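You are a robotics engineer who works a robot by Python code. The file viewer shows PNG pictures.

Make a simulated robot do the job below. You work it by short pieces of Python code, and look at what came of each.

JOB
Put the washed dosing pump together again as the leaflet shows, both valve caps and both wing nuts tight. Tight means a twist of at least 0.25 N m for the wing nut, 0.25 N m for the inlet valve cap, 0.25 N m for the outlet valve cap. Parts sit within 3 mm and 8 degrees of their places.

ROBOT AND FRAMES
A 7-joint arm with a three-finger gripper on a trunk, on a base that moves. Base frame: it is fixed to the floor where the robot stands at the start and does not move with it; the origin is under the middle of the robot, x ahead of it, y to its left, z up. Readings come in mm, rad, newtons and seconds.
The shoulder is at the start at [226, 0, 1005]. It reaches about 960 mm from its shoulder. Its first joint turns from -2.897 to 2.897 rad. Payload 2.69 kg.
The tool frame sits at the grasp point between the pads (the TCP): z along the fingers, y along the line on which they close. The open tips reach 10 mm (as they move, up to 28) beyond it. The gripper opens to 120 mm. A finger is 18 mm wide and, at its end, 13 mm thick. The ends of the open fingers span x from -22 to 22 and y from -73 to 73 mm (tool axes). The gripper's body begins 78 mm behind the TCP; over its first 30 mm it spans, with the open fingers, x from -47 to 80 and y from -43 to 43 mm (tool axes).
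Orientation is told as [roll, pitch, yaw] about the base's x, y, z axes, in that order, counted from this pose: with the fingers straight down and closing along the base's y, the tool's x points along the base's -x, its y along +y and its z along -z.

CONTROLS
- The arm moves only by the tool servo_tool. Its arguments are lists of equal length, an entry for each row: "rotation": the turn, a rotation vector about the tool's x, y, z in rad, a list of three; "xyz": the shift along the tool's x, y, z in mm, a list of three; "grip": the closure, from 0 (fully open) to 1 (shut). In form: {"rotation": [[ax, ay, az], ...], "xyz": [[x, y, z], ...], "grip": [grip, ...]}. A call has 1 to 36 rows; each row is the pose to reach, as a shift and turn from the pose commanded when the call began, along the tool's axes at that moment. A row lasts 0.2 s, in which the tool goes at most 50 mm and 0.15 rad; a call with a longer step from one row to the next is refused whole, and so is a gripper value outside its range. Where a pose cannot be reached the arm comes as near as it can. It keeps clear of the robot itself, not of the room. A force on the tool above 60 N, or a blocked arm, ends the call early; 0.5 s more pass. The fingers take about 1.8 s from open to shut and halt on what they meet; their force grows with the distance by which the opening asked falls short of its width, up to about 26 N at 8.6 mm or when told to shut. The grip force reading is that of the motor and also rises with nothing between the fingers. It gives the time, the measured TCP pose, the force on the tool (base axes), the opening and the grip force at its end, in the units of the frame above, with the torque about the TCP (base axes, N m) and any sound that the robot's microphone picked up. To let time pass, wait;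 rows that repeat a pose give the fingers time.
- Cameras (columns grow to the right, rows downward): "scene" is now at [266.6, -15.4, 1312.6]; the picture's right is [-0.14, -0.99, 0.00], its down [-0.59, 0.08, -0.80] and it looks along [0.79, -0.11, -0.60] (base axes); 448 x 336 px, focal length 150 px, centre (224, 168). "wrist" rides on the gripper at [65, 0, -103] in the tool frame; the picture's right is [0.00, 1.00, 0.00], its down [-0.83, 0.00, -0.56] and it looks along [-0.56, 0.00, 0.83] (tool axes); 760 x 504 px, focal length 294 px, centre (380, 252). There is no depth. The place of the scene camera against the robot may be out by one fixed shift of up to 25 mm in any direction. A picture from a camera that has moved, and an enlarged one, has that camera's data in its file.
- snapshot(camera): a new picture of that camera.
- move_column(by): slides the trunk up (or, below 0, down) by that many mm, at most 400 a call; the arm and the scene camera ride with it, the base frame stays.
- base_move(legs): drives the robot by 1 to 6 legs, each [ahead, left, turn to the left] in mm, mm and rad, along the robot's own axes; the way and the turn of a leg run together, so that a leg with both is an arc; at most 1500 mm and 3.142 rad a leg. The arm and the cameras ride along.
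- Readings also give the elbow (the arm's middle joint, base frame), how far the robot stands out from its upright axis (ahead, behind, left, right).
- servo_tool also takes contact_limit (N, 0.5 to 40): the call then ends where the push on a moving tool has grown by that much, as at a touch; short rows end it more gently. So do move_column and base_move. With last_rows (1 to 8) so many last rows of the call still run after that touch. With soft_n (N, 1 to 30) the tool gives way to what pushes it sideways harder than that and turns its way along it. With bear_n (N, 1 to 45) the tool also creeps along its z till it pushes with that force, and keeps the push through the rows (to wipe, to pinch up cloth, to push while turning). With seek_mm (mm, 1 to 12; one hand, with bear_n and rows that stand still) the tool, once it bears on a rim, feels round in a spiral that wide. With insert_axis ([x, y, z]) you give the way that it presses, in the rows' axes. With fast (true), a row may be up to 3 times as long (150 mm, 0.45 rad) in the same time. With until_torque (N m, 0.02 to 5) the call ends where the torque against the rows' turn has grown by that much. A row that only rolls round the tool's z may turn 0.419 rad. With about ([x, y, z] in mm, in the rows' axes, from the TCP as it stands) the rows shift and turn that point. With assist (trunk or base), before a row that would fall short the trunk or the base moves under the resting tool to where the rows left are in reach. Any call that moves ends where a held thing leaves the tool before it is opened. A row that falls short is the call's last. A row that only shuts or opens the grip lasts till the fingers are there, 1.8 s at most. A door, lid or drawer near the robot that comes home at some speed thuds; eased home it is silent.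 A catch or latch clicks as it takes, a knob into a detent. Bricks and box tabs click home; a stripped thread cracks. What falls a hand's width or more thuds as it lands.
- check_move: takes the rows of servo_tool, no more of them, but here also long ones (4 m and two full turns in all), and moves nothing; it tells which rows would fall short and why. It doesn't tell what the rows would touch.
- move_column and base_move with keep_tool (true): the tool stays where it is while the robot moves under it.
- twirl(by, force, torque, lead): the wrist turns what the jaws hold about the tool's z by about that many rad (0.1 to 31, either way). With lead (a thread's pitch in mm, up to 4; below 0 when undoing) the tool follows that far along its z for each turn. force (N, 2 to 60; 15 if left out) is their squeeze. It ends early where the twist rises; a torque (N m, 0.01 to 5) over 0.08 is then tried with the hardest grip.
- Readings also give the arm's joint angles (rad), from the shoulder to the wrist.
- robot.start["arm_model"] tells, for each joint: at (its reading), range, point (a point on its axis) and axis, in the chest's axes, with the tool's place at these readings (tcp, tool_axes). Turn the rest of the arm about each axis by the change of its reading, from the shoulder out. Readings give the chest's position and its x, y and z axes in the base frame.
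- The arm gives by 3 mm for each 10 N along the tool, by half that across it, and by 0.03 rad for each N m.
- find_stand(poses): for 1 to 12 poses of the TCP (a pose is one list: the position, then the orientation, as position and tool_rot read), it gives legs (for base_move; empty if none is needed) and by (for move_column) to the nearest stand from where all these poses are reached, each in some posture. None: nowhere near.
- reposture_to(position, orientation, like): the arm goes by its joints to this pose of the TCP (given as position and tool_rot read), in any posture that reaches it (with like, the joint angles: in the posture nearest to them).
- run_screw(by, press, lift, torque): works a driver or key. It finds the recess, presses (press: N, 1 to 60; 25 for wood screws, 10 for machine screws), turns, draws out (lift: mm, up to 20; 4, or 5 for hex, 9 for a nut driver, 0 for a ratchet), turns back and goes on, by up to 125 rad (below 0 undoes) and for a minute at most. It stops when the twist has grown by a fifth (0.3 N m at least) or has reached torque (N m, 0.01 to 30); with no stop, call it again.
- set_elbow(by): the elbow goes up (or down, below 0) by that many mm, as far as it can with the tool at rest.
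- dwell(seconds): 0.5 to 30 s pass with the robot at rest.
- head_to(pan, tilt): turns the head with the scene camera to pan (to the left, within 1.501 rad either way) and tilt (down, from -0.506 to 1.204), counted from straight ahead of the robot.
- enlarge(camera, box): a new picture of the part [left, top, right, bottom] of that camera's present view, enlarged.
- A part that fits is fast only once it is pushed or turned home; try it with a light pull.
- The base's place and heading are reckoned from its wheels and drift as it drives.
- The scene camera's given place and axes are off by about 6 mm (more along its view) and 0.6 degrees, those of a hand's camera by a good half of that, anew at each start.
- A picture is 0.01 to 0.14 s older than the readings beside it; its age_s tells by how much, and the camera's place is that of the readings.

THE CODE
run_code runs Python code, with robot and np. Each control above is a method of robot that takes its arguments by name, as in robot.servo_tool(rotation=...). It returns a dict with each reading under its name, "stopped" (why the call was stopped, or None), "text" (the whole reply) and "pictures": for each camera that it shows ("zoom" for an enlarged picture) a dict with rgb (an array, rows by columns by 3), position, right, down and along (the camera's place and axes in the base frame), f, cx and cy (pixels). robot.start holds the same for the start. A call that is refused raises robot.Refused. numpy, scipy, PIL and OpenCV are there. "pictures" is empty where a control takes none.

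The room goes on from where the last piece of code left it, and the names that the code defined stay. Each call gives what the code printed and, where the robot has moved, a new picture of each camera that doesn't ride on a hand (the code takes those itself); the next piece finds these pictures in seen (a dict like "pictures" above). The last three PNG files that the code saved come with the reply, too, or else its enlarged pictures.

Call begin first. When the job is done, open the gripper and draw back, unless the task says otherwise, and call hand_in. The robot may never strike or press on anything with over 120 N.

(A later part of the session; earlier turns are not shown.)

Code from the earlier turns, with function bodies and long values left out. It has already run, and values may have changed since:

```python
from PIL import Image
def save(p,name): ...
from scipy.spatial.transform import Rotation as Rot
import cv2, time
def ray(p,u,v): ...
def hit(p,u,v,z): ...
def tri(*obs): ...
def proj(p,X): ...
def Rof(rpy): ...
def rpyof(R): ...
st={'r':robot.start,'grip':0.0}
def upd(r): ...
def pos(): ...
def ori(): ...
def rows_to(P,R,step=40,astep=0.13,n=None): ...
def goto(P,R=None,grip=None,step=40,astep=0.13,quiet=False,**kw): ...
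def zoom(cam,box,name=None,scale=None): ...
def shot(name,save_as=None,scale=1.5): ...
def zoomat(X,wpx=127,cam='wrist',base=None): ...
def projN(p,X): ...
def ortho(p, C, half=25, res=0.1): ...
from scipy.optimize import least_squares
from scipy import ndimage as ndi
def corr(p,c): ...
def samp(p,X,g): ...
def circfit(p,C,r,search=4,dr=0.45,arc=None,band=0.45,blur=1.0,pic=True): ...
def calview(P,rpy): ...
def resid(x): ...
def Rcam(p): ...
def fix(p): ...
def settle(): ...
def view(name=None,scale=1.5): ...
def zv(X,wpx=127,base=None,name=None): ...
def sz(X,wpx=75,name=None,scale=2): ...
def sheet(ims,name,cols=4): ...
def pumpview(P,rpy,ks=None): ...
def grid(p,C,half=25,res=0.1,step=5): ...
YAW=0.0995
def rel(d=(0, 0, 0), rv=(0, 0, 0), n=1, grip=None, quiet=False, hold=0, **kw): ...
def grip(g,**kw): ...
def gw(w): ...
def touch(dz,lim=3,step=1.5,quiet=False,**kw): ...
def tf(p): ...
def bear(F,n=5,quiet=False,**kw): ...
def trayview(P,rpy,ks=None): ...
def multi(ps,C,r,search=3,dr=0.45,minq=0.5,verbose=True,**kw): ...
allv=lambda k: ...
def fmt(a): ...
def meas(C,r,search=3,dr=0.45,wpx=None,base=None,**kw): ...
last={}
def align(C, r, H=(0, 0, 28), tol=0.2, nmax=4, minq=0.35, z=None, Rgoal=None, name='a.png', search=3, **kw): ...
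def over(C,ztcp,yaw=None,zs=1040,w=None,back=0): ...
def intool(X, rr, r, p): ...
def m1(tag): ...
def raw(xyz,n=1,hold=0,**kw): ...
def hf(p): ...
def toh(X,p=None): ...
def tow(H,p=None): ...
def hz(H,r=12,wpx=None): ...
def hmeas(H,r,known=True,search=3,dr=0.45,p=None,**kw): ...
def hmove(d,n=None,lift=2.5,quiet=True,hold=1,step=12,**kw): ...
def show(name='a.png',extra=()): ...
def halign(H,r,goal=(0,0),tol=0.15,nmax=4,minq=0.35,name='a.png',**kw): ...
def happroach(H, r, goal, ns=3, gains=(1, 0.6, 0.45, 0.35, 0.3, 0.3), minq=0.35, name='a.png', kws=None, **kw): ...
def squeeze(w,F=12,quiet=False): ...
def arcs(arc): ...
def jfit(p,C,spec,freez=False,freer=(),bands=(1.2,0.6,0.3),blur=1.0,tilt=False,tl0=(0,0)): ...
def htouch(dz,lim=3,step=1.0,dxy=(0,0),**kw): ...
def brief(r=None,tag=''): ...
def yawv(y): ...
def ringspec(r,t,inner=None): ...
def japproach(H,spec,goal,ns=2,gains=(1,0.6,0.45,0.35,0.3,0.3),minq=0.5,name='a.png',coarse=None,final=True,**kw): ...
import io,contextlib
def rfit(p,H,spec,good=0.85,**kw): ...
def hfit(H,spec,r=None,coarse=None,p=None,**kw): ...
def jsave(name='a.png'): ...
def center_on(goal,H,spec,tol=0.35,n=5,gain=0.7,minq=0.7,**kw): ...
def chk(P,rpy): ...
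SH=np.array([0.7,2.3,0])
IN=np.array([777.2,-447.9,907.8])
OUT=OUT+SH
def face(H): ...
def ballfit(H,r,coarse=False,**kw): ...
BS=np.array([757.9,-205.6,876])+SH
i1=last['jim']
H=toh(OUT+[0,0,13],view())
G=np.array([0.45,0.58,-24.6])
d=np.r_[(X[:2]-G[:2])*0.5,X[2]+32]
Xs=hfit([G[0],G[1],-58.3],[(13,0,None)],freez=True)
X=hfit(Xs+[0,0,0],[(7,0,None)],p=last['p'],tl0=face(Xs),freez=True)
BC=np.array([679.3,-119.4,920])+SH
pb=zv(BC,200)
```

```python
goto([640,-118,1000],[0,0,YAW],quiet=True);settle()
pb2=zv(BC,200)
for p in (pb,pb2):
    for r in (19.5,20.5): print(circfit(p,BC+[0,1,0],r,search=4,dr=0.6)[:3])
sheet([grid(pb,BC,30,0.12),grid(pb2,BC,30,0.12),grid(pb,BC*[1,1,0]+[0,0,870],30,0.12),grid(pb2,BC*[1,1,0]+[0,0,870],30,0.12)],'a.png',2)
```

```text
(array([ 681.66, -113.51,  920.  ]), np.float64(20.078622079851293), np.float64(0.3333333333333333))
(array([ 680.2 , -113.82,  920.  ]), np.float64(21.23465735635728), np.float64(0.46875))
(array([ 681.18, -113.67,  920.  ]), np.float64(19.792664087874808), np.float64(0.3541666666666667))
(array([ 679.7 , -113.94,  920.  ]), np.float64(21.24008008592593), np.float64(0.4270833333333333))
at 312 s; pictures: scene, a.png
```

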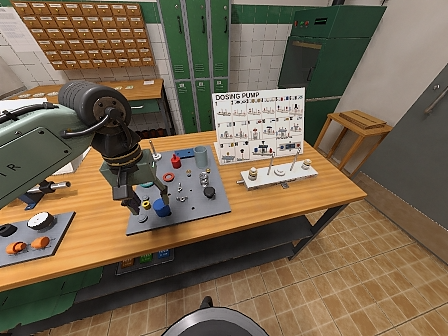

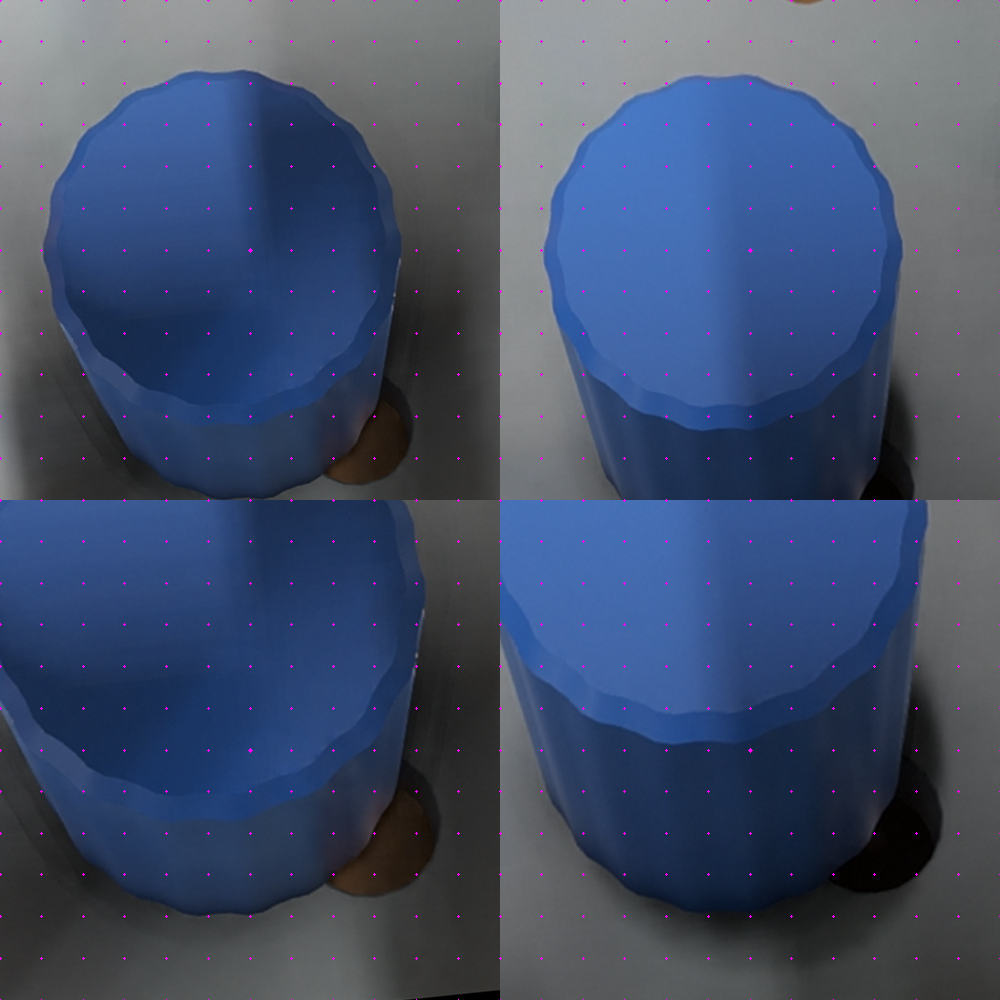

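```python
import inspect
def jfit(p,C,spec,freez=False,freer=(),bands=(1.2,0.6,0.3),blur=1.0,tilt=False,tl0=(0,0),fs=0.1):
    g=cv2.GaussianBlur(p['rgb'].astype(np.float32),(0,0),blur)
    q0=np.r_[np.array(C,float),tl0,[s[0] for s in spec]];q=q0.copy()
    free=[0,1]+([2] if freez else [])+([3,4] if tilt else [])+[5+k for k in freer]
    def frame(q): return Rot.from_rotvec([q[3],q[4],0]).as_matrix()
    for band in bands:
        band=max(band,2.5*fs)
        D=[];tot=0;Rm=frame(q)
        for k,(r,dz,arc) in enumerate(spec):
            th=arcs(arc);U=np.stack([np.cos(th),np.sin(th),0*th],1)@Rm.T;t=np.arange(-band,band+1e-6,0.025)
            X=q[:3]+Rm[:,2]*dz+U[:,None,:]*(q[5+k]+t)[None,:,None]
            a,ok=samp(p,X+U[:,None,:]*0.08,g);b,_=samp(p,X-U[:,None,:]*0.08,g)
            v=ndi.gaussian_filter1d(np.linalg.norm(a-b,axis=2)*ok,1.5,axis=1);j=np.argmax(v,1);m=(j>0)&(j<len(t)-1)&(v.max(1)>1.2)
            D.append(X[np.arange(len(th)),j][m]-p['position']);tot+=len(th)
        def res(x,split=False):
            qq=q.copy();qq[free]=x;Rm=frame(qq);o=[]
            for k,(r,dz,arc) in enumerate(spec):
                c=qq[:3]+Rm[:,2]*dz;P=p['position']+D[k]*(((c-p['position'])@Rm[:,2])/(D[k]@Rm[:,2]))[:,None]
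                o.append(np.linalg.norm(P-c,axis=1)-qq[5+k])
            return o if split else np.r_[np.concatenate(o),(x-q0[free])*0.002]
        f=least_squares(res,q[free],loss='cauchy',f_scale=fs);q[free]=f.x
    im=p['rgb'].copy();Rm=frame(q)
    for k,(r,dz,arc) in enumerate(spec):
        th=arcs(arc)[::2];uv=projN(p,q[:3]+Rm[:,2]*dz+q[5+k]*np.stack([np.cos(th),np.sin(th),0*th],1)@Rm.T)
        for u,v in uv: cv2.circle(im,(int(u),int(v)),1,(0,255,0),-1)
    o=res(f.x,True);ql=np.sum(np.abs(np.concatenate(o))<1.5*fs)/tot
    last.update(jim=im,jq=ql,rs=q[5:],tl=q[3:5],JC=q[:3].copy())
    print('  fit',fmt(q[:3]),'tilt deg',fmt(np.degrees(q[3:5])),'r',fmt(q[5:]),'q',round(float(ql),2),[round(float(np.median(a)),2) if len(a) else None for a in o])
    return q[:3].copy()
BC=np.array([681.5,-113.7,921])
goto([BC[0],BC[1],965],[0,0,YAW],grip=gw(54),quiet=True);grip(gw(54),quiet=True);settle()
H=toh(BC,view());print(H)
bspec=[(21.1,-1.5,[-100,100]),(21.1,-51,[125,235]),(19.8,0,[110,250])]
X=hfit(H,bspec,fs=0.3,freer=(0,1,2));print(last['W']);jsave()
```

```text
[ -0.24   0.7  -43.53]
  fit [-1.43, 0.64, -43.53] tilt deg [0.0, 0.0] r [21.25, 20.24, 19.19] q 0.77 [-0.01, -0.0, 0.01]
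[ 680.32 -113.88  920.99]
at 314 s; pictures: scene, a.png
```

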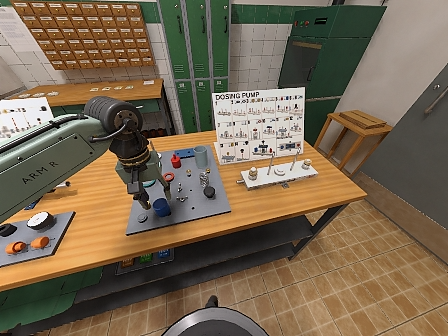

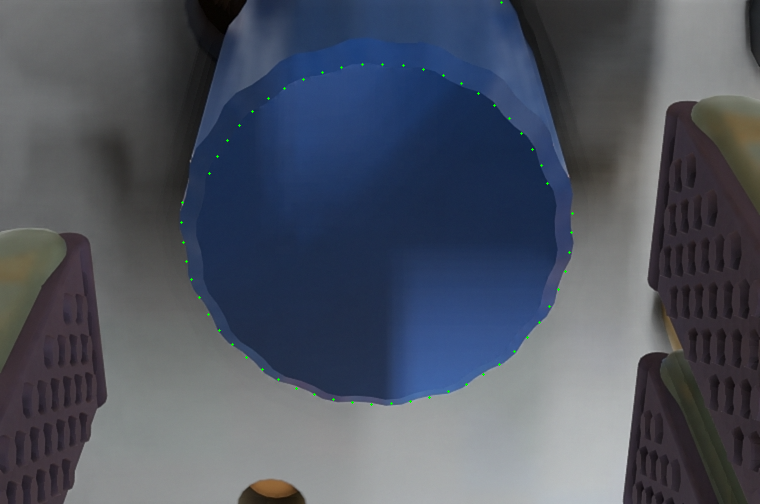

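```python
p=hz(X+[0,0,-20],30)
bspec=[(19.6,0,None),(21.0,-1.5,[-90,90]),(21.0,-51,[125,235])]
X=hfit([-0.9,0.64,-43.5],bspec,p=p,fs=0.3,freer=(0,1,2));print(last['W']);i1=last['jim']
hmove([X[0],X[1]-0.3,X[2]-0],n=6,contact_limit=4,quiet=False)
grip(gw(46),quiet=True);r=grip(1.0,n=2)
hmove([0,0,30],n=5,quiet=False)
p=hz([0,0,-20],34)
G=hfit([0,0.3,0],bspec,p=p,fs=0.3,freer=(0,1,2));sheet([i1,last['jim']],'a.png')
```

```text
fit [-0.75, 0.67, -43.5] tilt deg [0.0, 0.0] r [19.69, 20.78, 21.06] q 0.86 [-0.01, 0.0, -0.05]
[ 680.99 -113.78  921.03]
 t 316.0 pos [680.8, -114.9, 921.5] rot [-0.001, -0.005, 0.101] F [-0.6, 0.1, 1.7] T [-0.01, 0.04, -0.03] w 53.6 gf 0.1 
 t 317.6 pos [681.1, -116.4, 921.8] rot [-0.001, -0.005, 0.101] F [-0.6, 0.2, 0.3] T [-0.02, 0.02, -0.03] w 43.1 gf 25.3 
    mean force: [-0.12, -0.28, -0.09]
 t 319.0 pos [679.8, -113.3, 952.4] rot [-0.001, -0.005, 0.101] F [-0.4, -0.1, -0.5] T [0.0, 0.03, 0.01] w 43.1 gf 25.8 
  fit [-1.87, 0.24, 0.0] tilt deg [0.0, 0.0] r [19.3, 20.52, 20.17] q 0.83 [0.01, -0.01, 0.01]
at 319 s; pictures: scene, a.png
```

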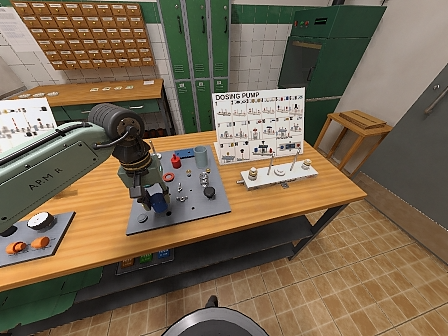

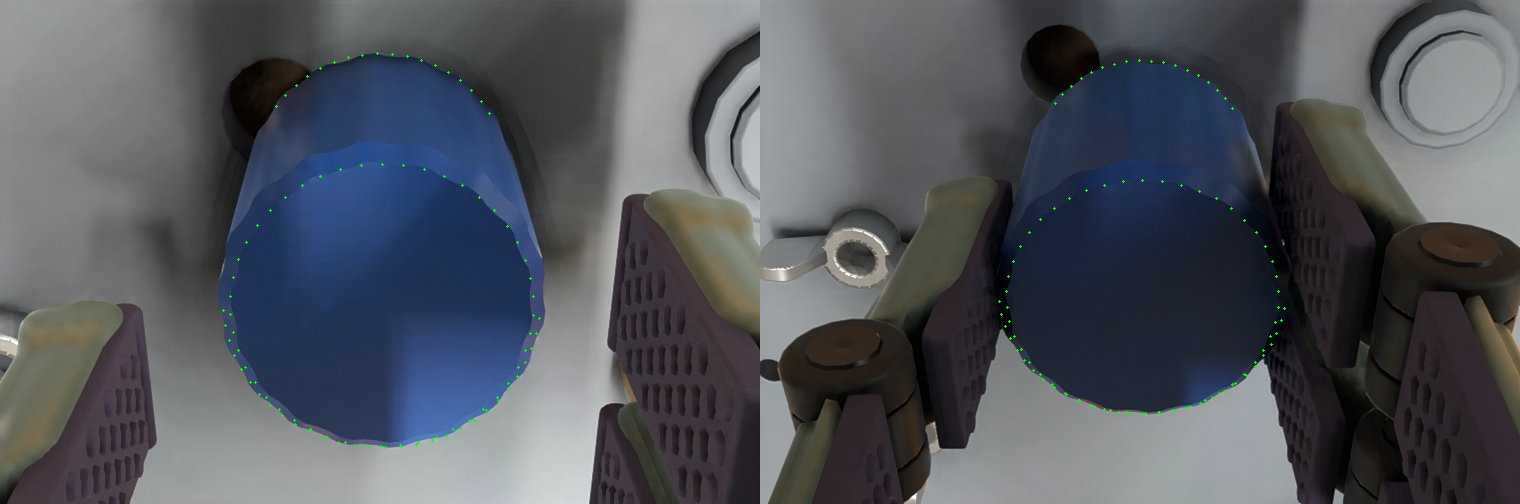

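```python
bspec=[(19.69,0,None),(20.78,-1.5,[-60,60]),(21.06,-51,[125,235])]
G=hfit([-0.6,0.3,-2],bspec,p=p,fs=0.3,freez=True)
G=hfit(G,bspec,p=p,fs=0.3,freez=True,tilt=True)
goto([680,-114,1040],quiet=True)
ex,ey=yawv(YAW)
goto(IN*[1,1,0]+[0,0,1040]+ex*15,[0,0,YAW],quiet=True);settle()
G=hfit(G,bspec,p=hz([0,0,-20],34),fs=0.3,freez=True,tilt=True);i1=last['jim']
H=toh(IN,view());print(H)
p=hz(H,20)
Xs=hfit(H+[0,0,13],[(16,0,[60,300])],p=p,freez=False);print(last['W'])
Xt=hfit(H+[0,0,-3.5],[(16.8,0,[110,250])],p=p,freer=(0,));print(last['W'])
sheet([i1,last['jim']],'a.png');brief();print(st['r']['joint angles'])
```

```text
fit [-0.37, 0.28, -2.32] tilt deg [0.0, 0.0] r [19.69, 20.78, 21.06] q 0.88 [0.03, 0.03, -0.08]
  fit [-0.48, 0.28, -2.25] tilt deg [-0.02, -0.26] r [19.69, 20.78, 21.06] q 0.9 [-0.0, 0.04, 0.02]
  fit [-0.47, 0.25, -2.22] tilt deg [0.02, -0.27] r [19.69, 20.78, 21.06] q 0.9 [-0.02, 0.04, 0.04]
[ -15.81    0.82 -131.15]
  fit [-15.04, 0.84, -118.15] tilt deg [0.0, 0.0] r [16.0] q 0.89 [-0.02]
[ 777.95 -447.79  920.8 ]
  fit [-15.47, 1.29, -134.65] tilt deg [0.0, 0.0] r [15.96] q 0.91 [-0.0]
[ 777.48 -447.39  904.3 ]
 t 322.8 pos [792.6, -447.6, 1038.5] rot [-0.001, 0.001, 0.103] F [0.1, 0.5, -0.2] T [0.01, 0.03, 0.02] w 43.1 gf 24.7 
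    mean force: [0.41, -0.23, -0.57]
[-0.408, 2.009, 1.344, 1.606, -2.026, -1.759, -1.295]
at 323 s; pictures: scene, a.png
```

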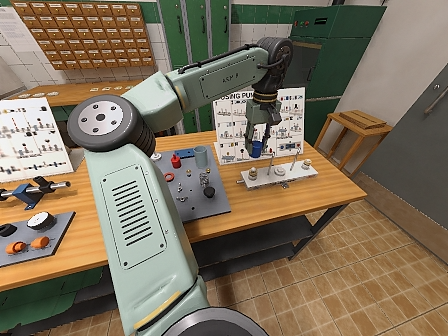

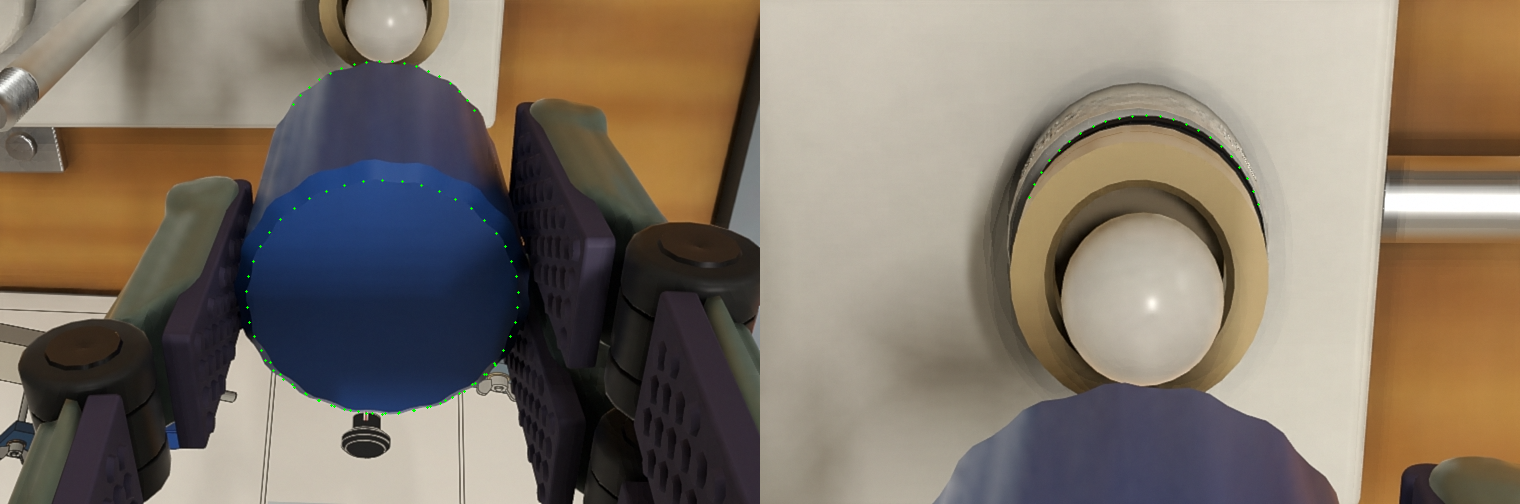

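```python
GB=np.array([-0.25,0.27,-53.2])
P0=np.array([-15.35,0.75,-131.15])
Xb=hfit(P0+[0,0,-24],[(17,0,[120,240])],p=p,freer=(0,));print(last['W']);i1=last['jim']
d=np.r_[P0[:2]-GB[:2],P0[2]-GB[2]+32];hmove(d)
P0=P0-d
p=hz(P0+[-8,0,-10],20)
Xr=hfit(P0+[0,0.55,-3.3],[(16.03,0,[130,230])],p=p);print(last['W'])
sheet([i1,last['jim']],'a.png');brief()
```

```text
fit [-15.61, 0.76, -155.15] tilt deg [0.0, 0.0] r [16.86] q 0.88 [-0.0]
[ 777.4  -447.96  883.8 ]
  fit [-0.46, 1.07, -88.5] tilt deg [0.0, 0.0] r [16.03] q 0.94 [-0.0]
[ 777.13 -447.3   906.12]
 t 324.1 pos [777.4, -448.7, 994.3] rot [-0.003, -0.001, 0.103] F [1.1, -0.5, -0.2] T [0.04, -0.03, 0.02] w 43.1 gf 25.5
at 324 s; pictures: scene, a.png
```

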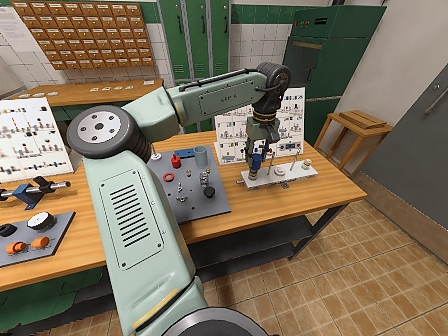

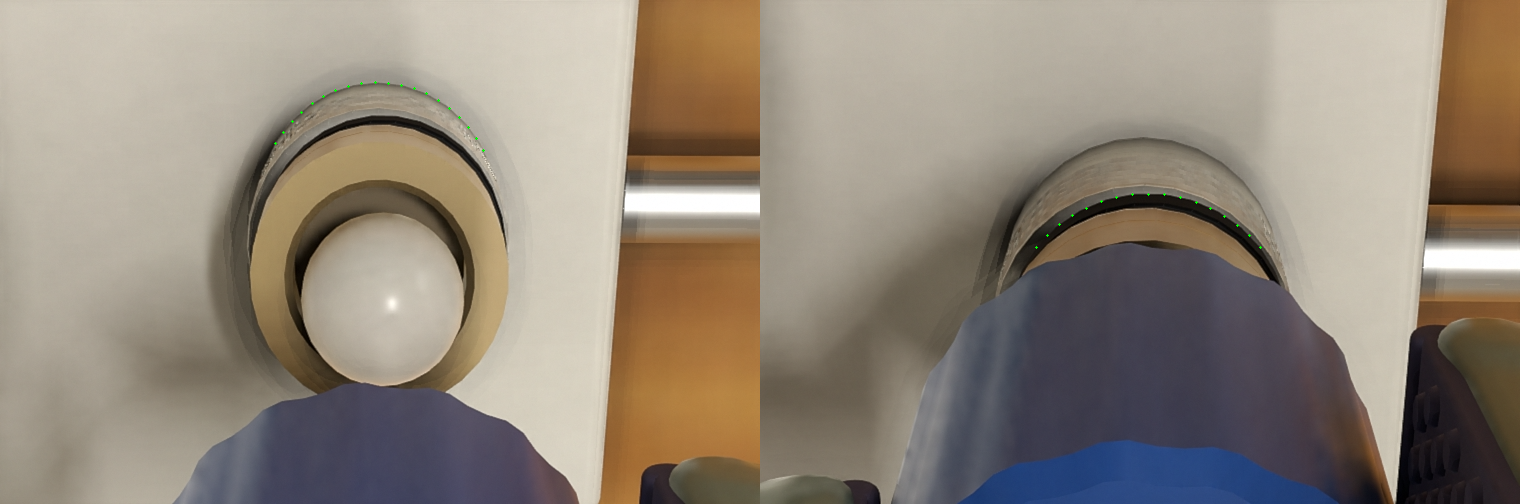

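```python
hmove([0,0.15,-15],n=5,contact_limit=3)
htouch(32,3)
z=sz(IN,40,'b.png',1.5)
G2=hfit(G,bspec,p=hz([0,0,-20],34),fs=0.3,freez=True,tilt=True);jsave();print(tow(GB,last['p']))
```

```text
t 332.2 pos [776.7, -448.6, 950.4] rot [-0.003, -0.001, 0.103] F [-0.4, -0.7, -0.2] T [-0.02, -0.03, 0.03] w 43.1 gf 25.4 STOP:stopped in row 30: the force on the tool changed by as much as was asked
  fit [-0.49, 0.31, -2.89] tilt deg [0.1, -0.36] r [19.69, 20.78, 21.06] q 0.85 [-0.02, 0.04, 0.01]
[ 776.93 -448.2   897.76]
at 332 s; pictures: scene, b.png, a.png
```

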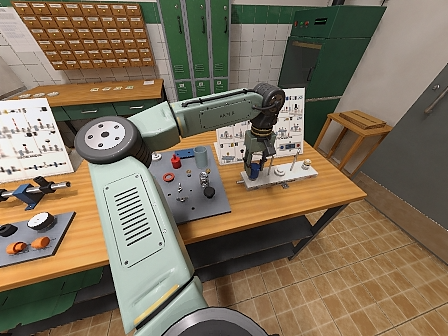

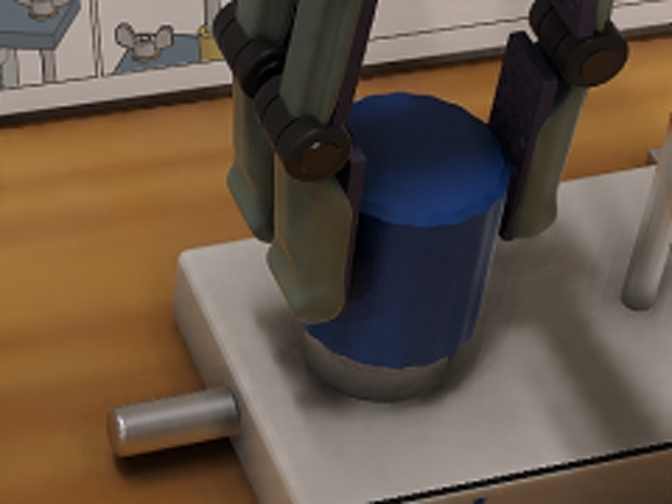

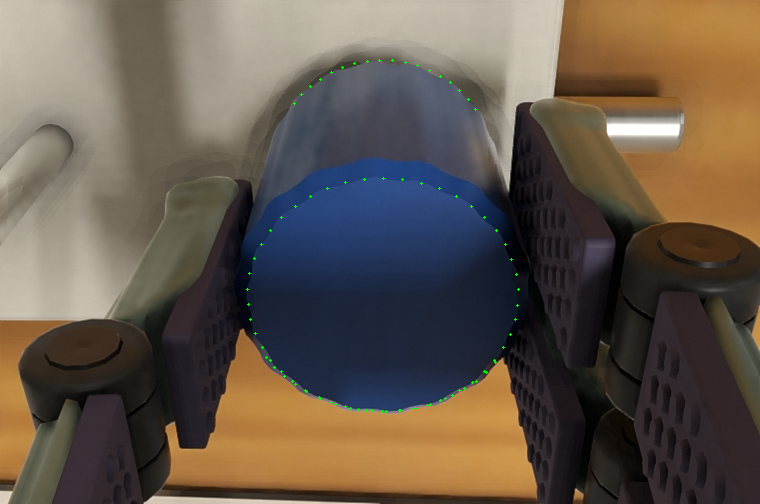

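```python
def turn(a,step=0.12,F=5,tq=0.35,**kw):
    n=int(np.ceil(abs(a)/step))
    if F: kw['bear_n']=F
    if tq: kw['until_torque']=tq
    r=upd(robot.servo_tool(rotation=[[0,0,a*(i+1)/n] for i in range(n)],xyz=[[0,0,0]]*n,grip=[st['grip']]*n,**kw));brief(r)
    return r
bear(5,4)
for i in range(3):
    r=turn(1.2)
    if r['stopped']: break
print(st['r']['joint angles'])
z=sz(IN+[0,0,20],60,'b.png',1.5)
```

```text
t 333.1 pos [776.6, -448.6, 950.4] rot [-0.002, -0.002, 0.1] F [2.7, -0.7, 3.8] T [0.01, 0.01, -0.02] w 43.1 gf 25.1 
    mean force: [2.37, -0.64, 3.54]
 t 335.6 pos [776.4, -448.3, 950.1] rot [-0.001, -0.003, -1.1] F [1.4, -0.8, 4.7] T [0.04, 0.04, 0.07] w 43.1 gf 24.7 
 t 337.9 pos [776.9, -447.0, 949.4] rot [-0.003, -0.001, -2.299] F [0.9, 0.0, 3.7] T [0.03, 0.01, 0.03] w 43.1 gf 25.0 
 t 340.4 pos [777.1, -447.0, 949.0] rot [0.0, 0.001, 2.789] F [3.7, -1.3, 5.1] T [0.0, 0.03, 0.02] w 43.1 gf 24.8 
[-0.354, 1.564, 1.168, 1.799, -1.656, -1.963, 2.135]
at 340 s; pictures: scene, b.png
```

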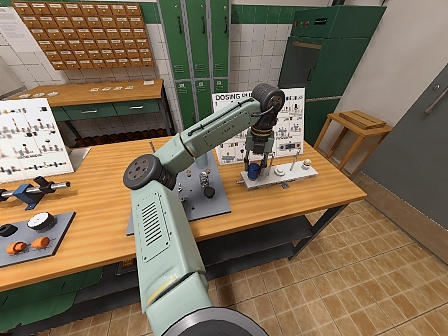

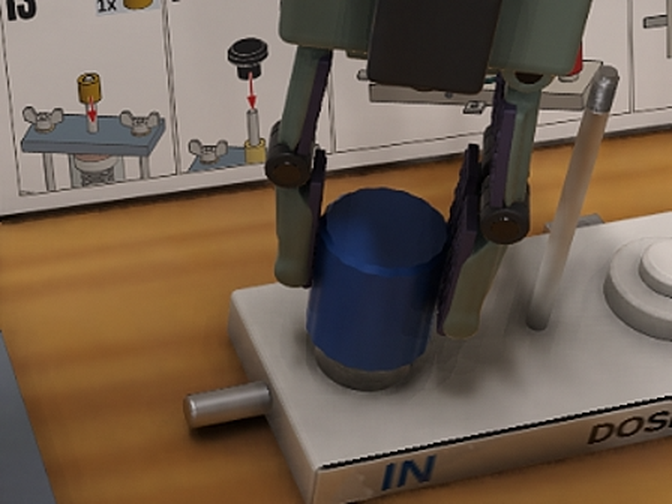

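```python
def back(a,w):
    grip(gw(w),n=2,quiet=True)
    n=int(np.ceil(abs(a)/0.3))
    r=upd(robot.servo_tool(rotation=[[0,0,-a*(i+1)/n] for i in range(n)],xyz=[[0,0,0]]*n,grip=[st['grip']]*n));brief(r,'back')
back(3.6,53)
H=toh(IN+[0,0,39],view());print(H)
p=hz([0,0,-20],34)
X=hfit([0,0.3,-2.5],bspec,p=p,fs=0.3,freez=True,tilt=True);jsave();print(last['W'])
```

```text
back t 344.3 pos [776.0, -447.5, 948.1] rot [0.003, -0.002, 0.101] F [0.8, -0.1, -0.7] T [-0.03, -0.01, -0.01] w 53.4 gf 0.0 
[ 1.44 -0.6  -0.53]
  fit [0.01, -0.37, -0.79] tilt deg [-0.04, -0.28] r [19.69, 20.78, 21.06] q 0.85 [0.01, 0.07, 0.0]
[ 775.75 -447.81  946.54]
at 344 s; pictures: scene, a.png
```

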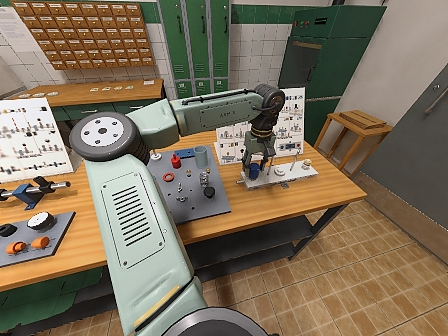

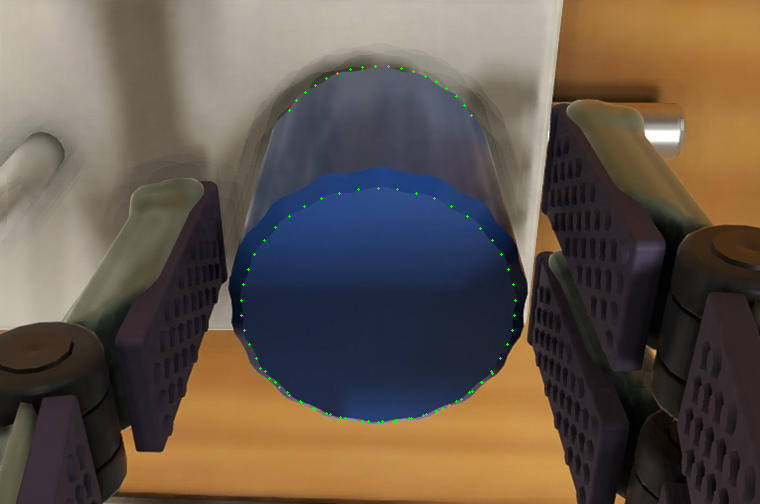

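```python
hmove([0,-0.5,0]);grip(1.0,n=2)
for i in range(3):
    r=turn(1.2,step=0.1,F=4,tq=0.35)
    if r['stopped']: break
settle();brief()
```

```text
t 346.1 pos [777.3, -447.4, 947.9] rot [0.001, -0.003, 0.096] F [-0.6, -0.2, -0.3] T [-0.04, -0.01, 0.01] w 43.1 gf 24.8 
    mean force: [-0.22, 0.17, -0.06]
 t 348.9 pos [776.8, -446.6, 947.4] rot [-0.002, -0.001, -1.1] F [1.1, 1.8, 5.1] T [-0.01, 0.07, 0.04] w 42.7 gf 25.4 
 t 351.7 pos [776.7, -446.5, 946.5] rot [-0.004, -0.003, -2.299] F [0.6, 2.5, 4.9] T [-0.02, 0.05, 0.05] w 42.7 gf 24.7 
 t 354.5 pos [777.7, -446.9, 946.8] rot [-0.004, 0.0, 2.786] F [4.4, 0.4, 4.8] T [0.22, 0.01, 0.02] w 42.7 gf 25.1 
 t 355.0 pos [777.7, -446.9, 946.8] rot [-0.004, 0.002, 2.786] F [4.6, -0.1, 5.3] T [0.27, 0.0, 0.02] w 42.7 gf 25.5 
    mean force: [3.76, 0.91, 4.74]
at 355 s; pictures: scene
```

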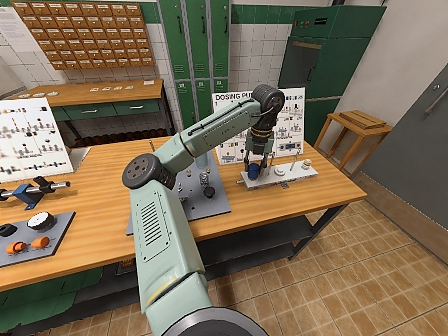

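```python
def stroke(w,spec,H0,r,a=3.6,tq=0.35,backa=3.6,goal=(0,0.2),**kw):
    back(backa,w)
    X=hfit(H0,spec,p=hz([0,0,-20],r),fs=0.3,freez=True,**kw);print(last['W'])
    d=np.r_[X[:2]-goal,0]
    if np.linalg.norm(d)>0.45 and np.linalg.norm(d)<3: hmove(d*0.8)
    grip(1.0,n=2,quiet=True);done=0
    for i in range(int(round(a/1.2))):
        y0=st['r']['tool_rot'][2]
        r=turn(1.2,step=0.1,F=4,tq=tq)
        done+=(y0-r['tool_rot'][2])%(2*np.pi)
        if r['stopped']: break
    settle();brief()
    return done,r['stopped']
print(stroke(53,bspec,[0,0.3,-0.8],34));jsave()
```

```text
back t 359.1 pos [777.2, -447.8, 945.3] rot [0.004, 0.0, 0.1] F [-0.4, 0.1, 0.7] T [0.02, 0.0, 0.02] w 53.3 gf 0.1 
  fit [0.16, 0.62, 1.04] tilt deg [0.0, 0.0] r [19.69, 20.78, 21.06] q 0.85 [0.06, 0.02, -0.19]
[ 776.76 -447.16  946.06]
 t 363.7 pos [776.2, -447.1, 944.4] rot [0.006, -0.001, -1.097] F [-0.4, 0.9, 4.5] T [0.0, 0.05, 0.06] w 43.1 gf 25.4 
 t 366.5 pos [776.6, -447.1, 944.0] rot [0.004, 0.006, -2.298] F [4.4, 0.6, 5.0] T [0.0, -0.05, 0.01] w 43.1 gf 24.6 
 t 369.3 pos [777.2, -448.6, 944.2] rot [0.003, 0.003, 2.783] F [3.6, -1.1, 2.7] T [0.01, 0.03, 0.04] w 43.1 gf 25.5 
 t 369.8 pos [777.2, -448.6, 944.2] rot [0.004, 0.006, 2.78] F [3.6, -1.5, 2.9] T [0.06, 0.03, 0.05] w 43.1 gf 25.2 
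    mean force: [3.86, -0.68, 2.87]
(3.5981853071795866, None)
at 370 s; pictures: scene, a.png
```

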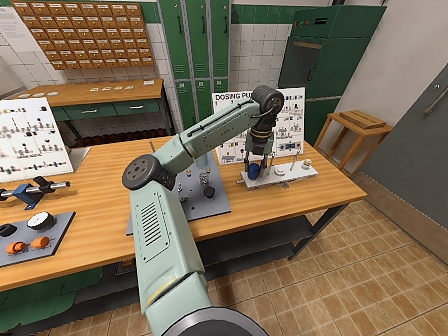

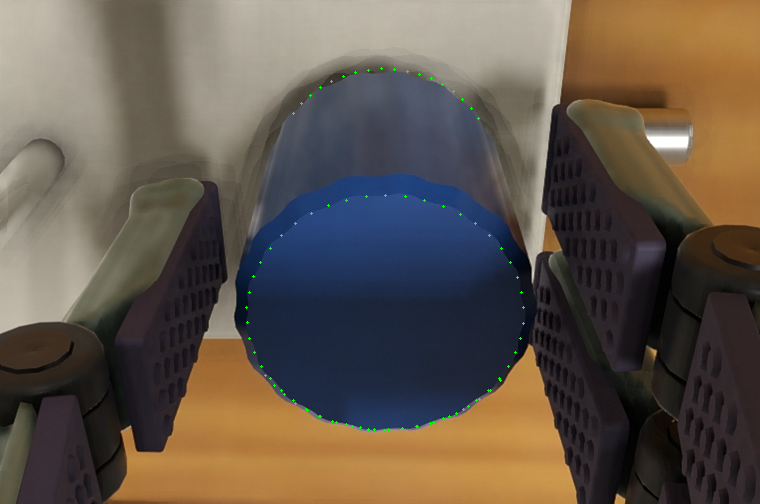

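```python
for k in range(2):
    res=stroke(53,bspec,[0,0.3,1.0+k*1.3],34);print(res)
    if res[1]: break
jsave()
```

```text
back t 373.8 pos [777.6, -448.1, 943.1] rot [0.0, -0.003, 0.101] F [-0.6, -0.3, 0.0] T [-0.04, -0.01, 0.0] w 52.8 gf 0.0 
  fit [0.35, 0.06, 1.71] tilt deg [0.0, 0.0] r [19.69, 20.78, 21.06] q 0.85 [0.03, 0.04, -0.11]
[ 777.38 -447.27  944.99]
 t 377.7 pos [778.0, -447.7, 942.6] rot [0.001, -0.002, -1.103] F [4.2, -1.7, 3.6] T [0.03, 0.1, -0.01] w 42.6 gf 25.4 
 t 380.5 pos [776.8, -446.9, 941.3] rot [-0.001, -0.003, -2.302] F [4.1, -1.2, 2.0] T [0.02, 0.03, 0.01] w 42.6 gf 25.6 
 t 383.3 pos [776.7, -447.2, 940.9] rot [0.004, 0.005, 2.78] F [3.4, -1.1, 5.5] T [0.02, -0.02, 0.07] w 42.3 gf 25.5 
 t 383.8 pos [776.7, -447.2, 940.9] rot [0.004, 0.005, 2.78] F [4.9, 0.5, 3.9] T [0.01, 0.0, 0.04] w 42.3 gf 25.3 
    mean force: [3.54, -0.45, 5.06]
(3.602185307179586, None)
back t 387.8 pos [776.2, -448.2, 937.9] rot [-0.002, 0.004, 0.1] F [0.0, 0.4, 0.0] T [0.02, 0.0, -0.02] w 52.7 gf 0.0 
  fit [0.51, -0.28, 4.2] tilt deg [0.0, 0.0] r [19.69, 20.78, 21.06] q 0.81 [0.06, 0.08, -0.18]
[ 777.1  -448.29  942.58]
 t 392.3 pos [776.1, -448.5, 938.8] rot [0.0, 0.002, -1.105] F [-0.2, 0.9, 3.5] T [0.05, 0.09, 0.03] w 42.6 gf 24.0 
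 t 395.1 pos [776.5, -448.0, 938.4] rot [0.0, 0.003, -2.303] F [-1.0, 3.7, 3.6] T [0.03, 0.02, 0.01] w 42.6 gf 24.3 
 t 397.9 pos [777.1, -447.1, 938.5] rot [-0.002, 0.003, 2.784] F [2.6, 3.0, 1.2] T [-0.12, 0.07, 0.01] w 42.6 gf 24.1 
 t 398.4 pos [777.1, -447.1, 938.5] rot [-0.002, 0.003, 2.784] F [3.1, 2.6, 2.6] T [-0.01, 0.01, 0.04] w 42.6 gf 24.7 
    mean force: [2.9, 2.51, 2.16]
(3.5981853071795866, None)
at 398 s; pictures: scene, a.png
```

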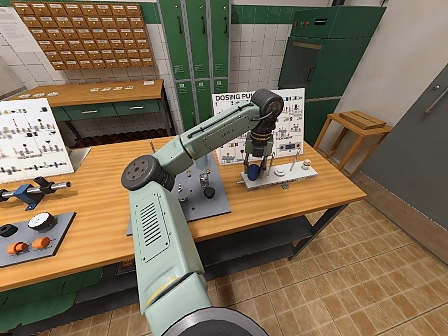

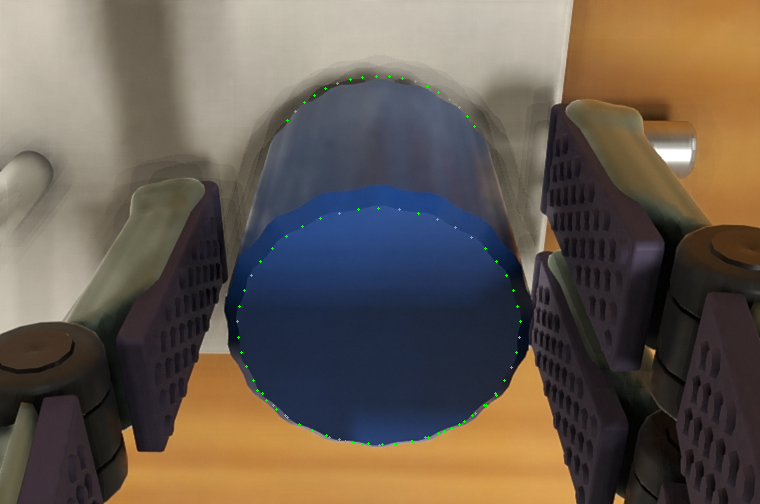

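```python
def stroke(w,spec,H0,r,a=3.6,tq=0.35,backa=3.6,goal=(0,0.2),zgoal=-1,**kw):
    back(backa,w)
    X=hfit(H0,spec,p=hz([0,0,-20],r),fs=0.3,freez=True,**kw);print(last['W'])
    d=np.r_[(X[:2]-goal)*0.7,X[2]-zgoal]
    if last['jq']>0.5 and np.linalg.norm(d[:2])<3: hmove(d)
    grip(1.0,n=2,quiet=True);done=0
    for i in range(int(round(a/1.2))):
        y0=st['r']['tool_rot'][2]
        r=turn(1.2,step=0.1,F=4,tq=tq)
        done+=(y0-r['tool_rot'][2]+0.5)%(2*np.pi)-0.5
        if r['stopped']: break
    settle();brief()
    return done,r['stopped']
res=stroke(53,bspec,[0,0.3,5.0],34);print(res)
jsave()
```

```text
back t 402.3 pos [776.8, -447.9, 937.1] rot [-0.002, 0.003, 0.098] F [-0.2, -0.5, -0.7] T [-0.01, 0.0, 0.02] w 52.9 gf 0.2 
  fit [0.33, 0.14, 5.64] tilt deg [0.0, 0.0] r [19.69, 20.78, 21.06] q 0.83 [0.06, 0.04, -0.19]
[ 776.69 -447.49  942.53]
 t 407.7 pos [776.6, -446.2, 942.8] rot [-0.002, 0.002, -0.954] F [0.3, 0.4, 0.4] T [-0.07, -0.07, -0.13] w 42.8 gf 25.6 STOP:stopped in row 12: the torque grew by the amount asked
 t 408.2 pos [776.6, -446.2, 942.8] rot [-0.002, 0.003, -0.953] F [0.2, 0.8, -0.3] T [0.01, -0.03, -0.08] w 42.8 gf 25.4 
    mean force: [0.62, 0.7, 0.03]
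(1.049, 'stopped in row 12: the torque grew by the amount asked; the commanded pose is now the measured one')
at 408 s; pictures: scene, a.png
```

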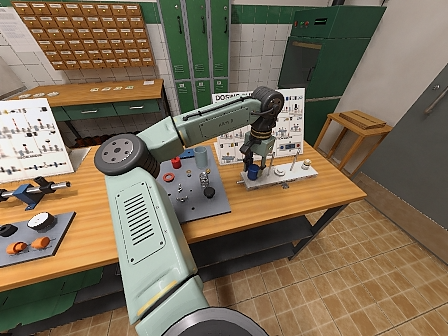

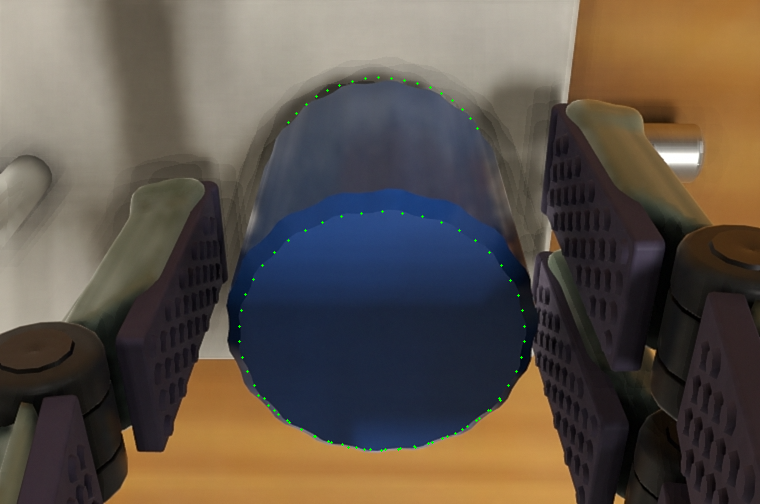

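```python
def tq_mean(n=3):
    t=[]
    for i in range(n): t.append(upd(robot.dwell(seconds=0.5))['wrist_torque'][2])
    return float(np.mean(t))
def snug(target=0.38,da=0.012,nmax=25):
    for i in range(nmax):
        r=upd(robot.servo_tool(rotation=[[0,0,da]]*2,xyz=[[0,0,0]]*2,grip=[st['grip']]*2))
        t=r['wrist_torque'][2]
        if t>target-0.08: t=tq_mean()
        print(i,'yaw',r['tool_rot'][2],'Tz',round(t,3),'F',r['wrist_force'],'w',r['gripper_width'],r['stopped'] or '',[l for l in r['text'].split('\n') if 'sound' in l or 'heard' in l])
        if t>=target: return t
    return t
snug()
```

```text
0 yaw -0.954 Tz 0.15 F [-0.2, 0.1, -0.3] w 42.8  []
1 yaw -0.965 Tz 0.2 F [-1.2, 0.0, -0.8] w 42.8  []
2 yaw -0.976 Tz 0.24 F [0.0, 0.5, 0.6] w 42.8  []
3 yaw -0.988 Tz 0.25 F [-0.3, 0.1, 0.8] w 42.8  []
4 yaw -0.999 Tz 0.21 F [-0.4, 0.7, 0.1] w 42.8  []
5 yaw -1.013 Tz 0.21 F [-0.8, 0.3, 0.6] w 42.8  []
6 yaw -1.026 Tz 0.22 F [0.1, -1.0, 0.5] w 42.8  []
7 yaw -1.036 Tz 0.25 F [0.0, 0.6, 0.1] w 42.8  []
8 yaw -1.048 Tz 0.27 F [-0.4, 0.1, -0.1] w 42.8  []
9 yaw -1.06 Tz 0.22 F [0.3, -0.2, -0.2] w 42.6  []
10 yaw -1.073 Tz 0.26 F [-0.7, 0.0, 0.6] w 42.6  []
11 yaw -1.083 Tz 0.23 F [-0.6, -0.6, -0.6] w 42.6  []
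12 yaw -1.093 Tz 0.24 F [-0.4, -1.2, -0.1] w 42.6  []
13 yaw -1.107 Tz 0.26 F [-0.9, -0.3, 0.7] w 42.6  []
14 yaw -1.118 Tz 0.25 F [-0.4, -0.7, -0.2] w 42.6  []
15 yaw -1.129 Tz 0.29 F [-0.3, 3.3, -0.2] w 42.6  []
16 yaw -1.141 Tz 0.21 F [-0.8, 0.7, 0.3] w 42.6  []
17 yaw -1.153 Tz 0.21 F [-0.7, 2.7, -0.5] w 42.6  []
18 yaw -1.163 Tz 0.143 F [-0.1, 0.7, -0.3] w 42.6  []
19 yaw -1.179 Tz 0.26 F [-0.8, 3.2, -0.5] w 42.6  []
20 yaw -1.189 Tz 0.24 F [0.5, 3.6, 0.2] w 42.6  []
21 yaw -1.198 Tz 0.19 F [0.4, 2.4, 0.2] w 42.6  []
22 yaw -1.209 Tz 0.137 F [0.5, 2.7, -0.6] w 42.6  []
23 yaw -1.224 Tz 0.23 F [-0.1, 2.4, -0.7] w 42.6  []
24 yaw -1.232 Tz 0.25 F [-0.3, 2.6, -0.4] w 42.6  []
at 424 s; pictures: scene
```

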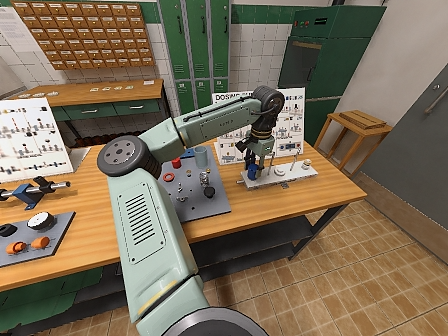

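```python
def phase(p,C,r,nl=None,arc=None):
    g=cv2.GaussianBlur(p['rgb'].astype(np.float32),(0,0),1.0)
    th=np.linspace(0,2*np.pi,360,endpoint=False);U=np.stack([np.cos(th),np.sin(th),0*th],1);t=np.arange(-0.7,0.7,0.025)
    X=C+U[:,None,:]*(r+t)[None,:,None]
    a,ok=samp(p,X+U[:,None,:]*0.08,g);b,_=samp(p,X-U[:,None,:]*0.08,g)
    v=ndi.gaussian_filter1d(np.linalg.norm(a-b,axis=2),1.5,axis=1);rr=t[np.argmax(v,1)];w=np.minimum(v.max(1),6)
    rr=rr-ndi.gaussian_filter1d(rr,15,mode='wrap')
    sp={n:np.sum(w*rr*np.exp(-1j*n*th))/w.sum() for n in range(10,30)}
    n=nl or max(sp,key=lambda k:abs(sp[k]))
    return n,round(float(abs(sp[n])),3),round(float(-np.angle(sp[n])/n),4)
def capstate(spec,H0,r,nl=None):
    p=hz([0,0,-3],r+2);s=io.StringIO()
    with contextlib.redirect_stdout(s): X=hfit(H0,spec[:2],p=p,fs=0.3,freez=True)
    ph=phase(p,X,spec[0][0],nl);print('  cap',fmt(X),'phase',ph,'yaw',st['r']['tool_rot'][2],'Tz',st['r']['wrist_torque'][2]);return X,ph
X,ph=capstate(bspec,[0,0.3,-1],21)
for i in range(3):
    r=upd(robot.servo_tool(rotation=[[0,0,0.03],[0,0,0.06]],xyz=[[0,0,0]]*2,grip=[1,1]));X,ph=capstate(bspec,X,21,ph[0])
jsave()
```

```text
cap [0.16, 0.37, -0.94] phase (18, 0.074, -0.0376) yaw -1.232 Tz 0.25
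  cap [0.75, 0.29, -1.02] phase (18, 0.085, -0.0001) yaw -1.293 Tz 0.38
  cap [1.03, 0.18, -0.85] phase (18, 0.085, 0.0311) yaw -1.349 Tz 0.42
  cap [1.34, 0.08, -0.71] phase (18, 0.076, 0.0618) yaw -1.409 Tz 0.38
at 426 s; pictures: scene, a.png
```

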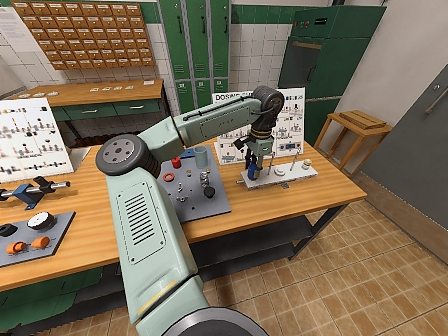

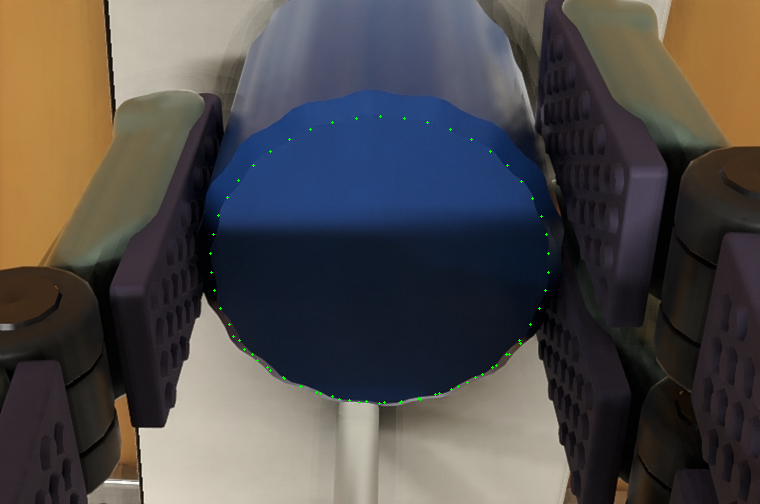

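```python
def absang(ph): return st['r']['tool_rot'][2]+ph[2]
a0=absang(ph);per=2*np.pi/18
back(1.5,53)
X,ph=capstate(bspec,[0,0.3,-1],21,18)
print('moved while open',(absang(ph)-a0+per/2)%per-per/2)
hmove(np.r_[(X[:2]-[0,0.2])*0.8,0]);grip(1.0,n=2,quiet=True)
X,ph=capstate(bspec,[0,0.3,-1],21,18);a0=absang(ph);tot=0
for i in range(8):
    r=upd(robot.servo_tool(rotation=[[0,0,0.04],[0,0,0.08]],xyz=[[0,0,0]]*2,grip=[1,1]));X,ph=capstate(bspec,X,21,18)
    da=(absang(ph)-a0+per/2)%per-per/2;a0=absang(ph);tot+=da;print('    cap turned',round(da,3),round(tot,3),r['wrist_force'])
    if r['wrist_torque'][2]>0.52: break
jsave()
```

```text
back t 428.6 pos [777.3, -447.4, 942.7] rot [-0.003, 0.002, 0.074] F [-1.0, 0.2, 1.6] T [0.03, 0.01, 0.04] w 53.7 gf 0.1 
  cap [0.37, -0.35, -0.39] phase (18, 0.089, -0.0257) yaw 0.074 Tz 0.04
moved while open -0.000763401595463592
  cap [-0.72, 0.34, -1.56] phase (18, 0.093, -0.0239) yaw 0.07 Tz 0.03
  cap [0.34, 0.28, -1.72] phase (18, 0.086, 0.0261) yaw 0.002 Tz 0.39
    cap turned -0.018 -0.018 [-1.9, 1.3, 1.8]
  cap [0.34, 0.34, -1.52] phase (18, 0.09, 0.079) yaw -0.072 Tz 0.35
    cap turned -0.021 -0.039 [-3.3, 0.6, 1.0]
  cap [0.74, 0.35, -1.59] phase (18, 0.087, 0.1355) yaw -0.15 Tz 0.42
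    cap turned -0.021 -0.061 [-3.8, 0.9, 2.3]
  cap [1.16, 0.21, -1.26] phase (18, 0.085, -0.156) yaw -0.236 Tz 0.47
    cap turned -0.028 -0.089 [-5.8, 2.5, 2.5]
  cap [1.58, 0.11, -1.29] phase (18, 0.08, -0.1056) yaw -0.306 Tz 0.5
    cap turned -0.02 -0.109 [-6.7, 2.8, 1.7]
  cap [1.37, -0.02, -1.16] phase (18, 0.083, -0.0725) yaw -0.386 Tz 0.56
    cap turned -0.047 -0.156 [-4.3, 3.4, -0.1]
at 434 s; pictures: scene, a.png
```

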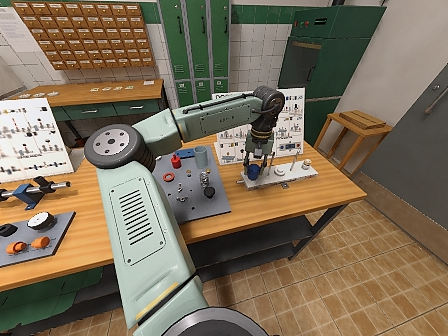

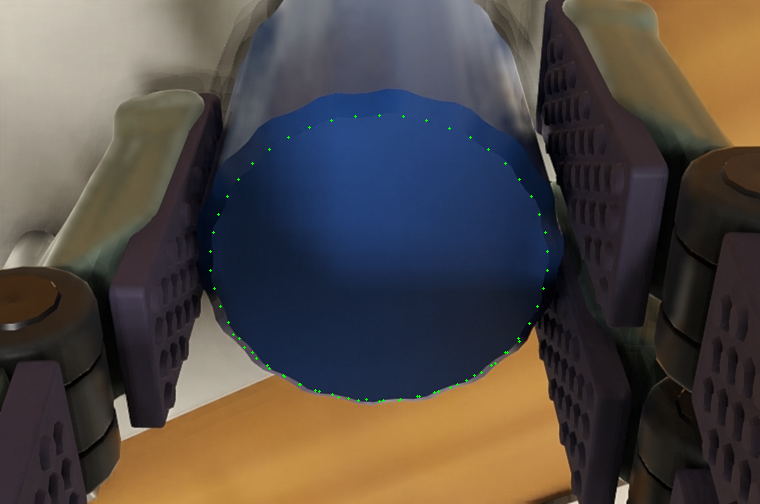

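```python
settle();X,ph=capstate(bspec,X,21,18);a0=absang(ph)
ts=[]
for i in range(8):
    r=upd(robot.servo_tool(rotation=[[0,0,0.015]]*2,xyz=[[0,0,0]]*2,grip=[1,1]));ts.append(r['wrist_torque'][2])
X,ph=capstate(bspec,X,21,18);print(ts,'cap turned',(absang(ph)-a0+per/2)%per-per/2)
grip(gw(56),n=2)
X=hfit([0,0.3,-1.2],bspec,p=hz([0,0,-20],34),fs=0.3,freez=True,tilt=True);print(last['W'])
hmove([0,0,50],n=4)
RC=np.array([906.5,-144.2,915])+SH
over(RC,1010,w=50,zs=1040);settle()
pr1=zv(RC,160)
goto(pos()+[-45,0,0],quiet=True);settle();pr2=zv(RC,160)
sheet([grid(pr1,RC,30,0.12),grid(pr2,RC,30,0.12),grid(pr1,RC*[1,1,0]+[0,0,870],30,0.12),grid(pr2,RC*[1,1,0]+[0,0,870],30,0.12)],'a.png',2)
```

```text
cap [1.42, 0.02, -1.24] phase (18, 0.086, -0.0703) yaw -0.401 Tz 0.24
  cap [1.1, 0.02, -1.19] phase (18, 0.08, -0.0662) yaw -0.516 Tz 0.43
[0.34, 0.41, 0.41, 0.45, 0.41, 0.4, 0.42, 0.43] cap turned -0.1109
 t 439.9 pos [775.3, -446.3, 943.7] rot [0.002, 0.007, -0.518] F [-0.2, 0.1, -0.4] T [-0.02, -0.01, -0.02] w 55.3 gf 0.1 
    mean force: [-0.37, 0.35, 0.0]
  fit [0.51, -0.36, -1.78] tilt deg [-0.29, -0.71] r [19.69, 20.78, 21.06] q 0.88 [0.01, -0.01, 0.04]
[ 775.78 -447.47  941.26]
at 447 s; pictures: scene, a.png
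```

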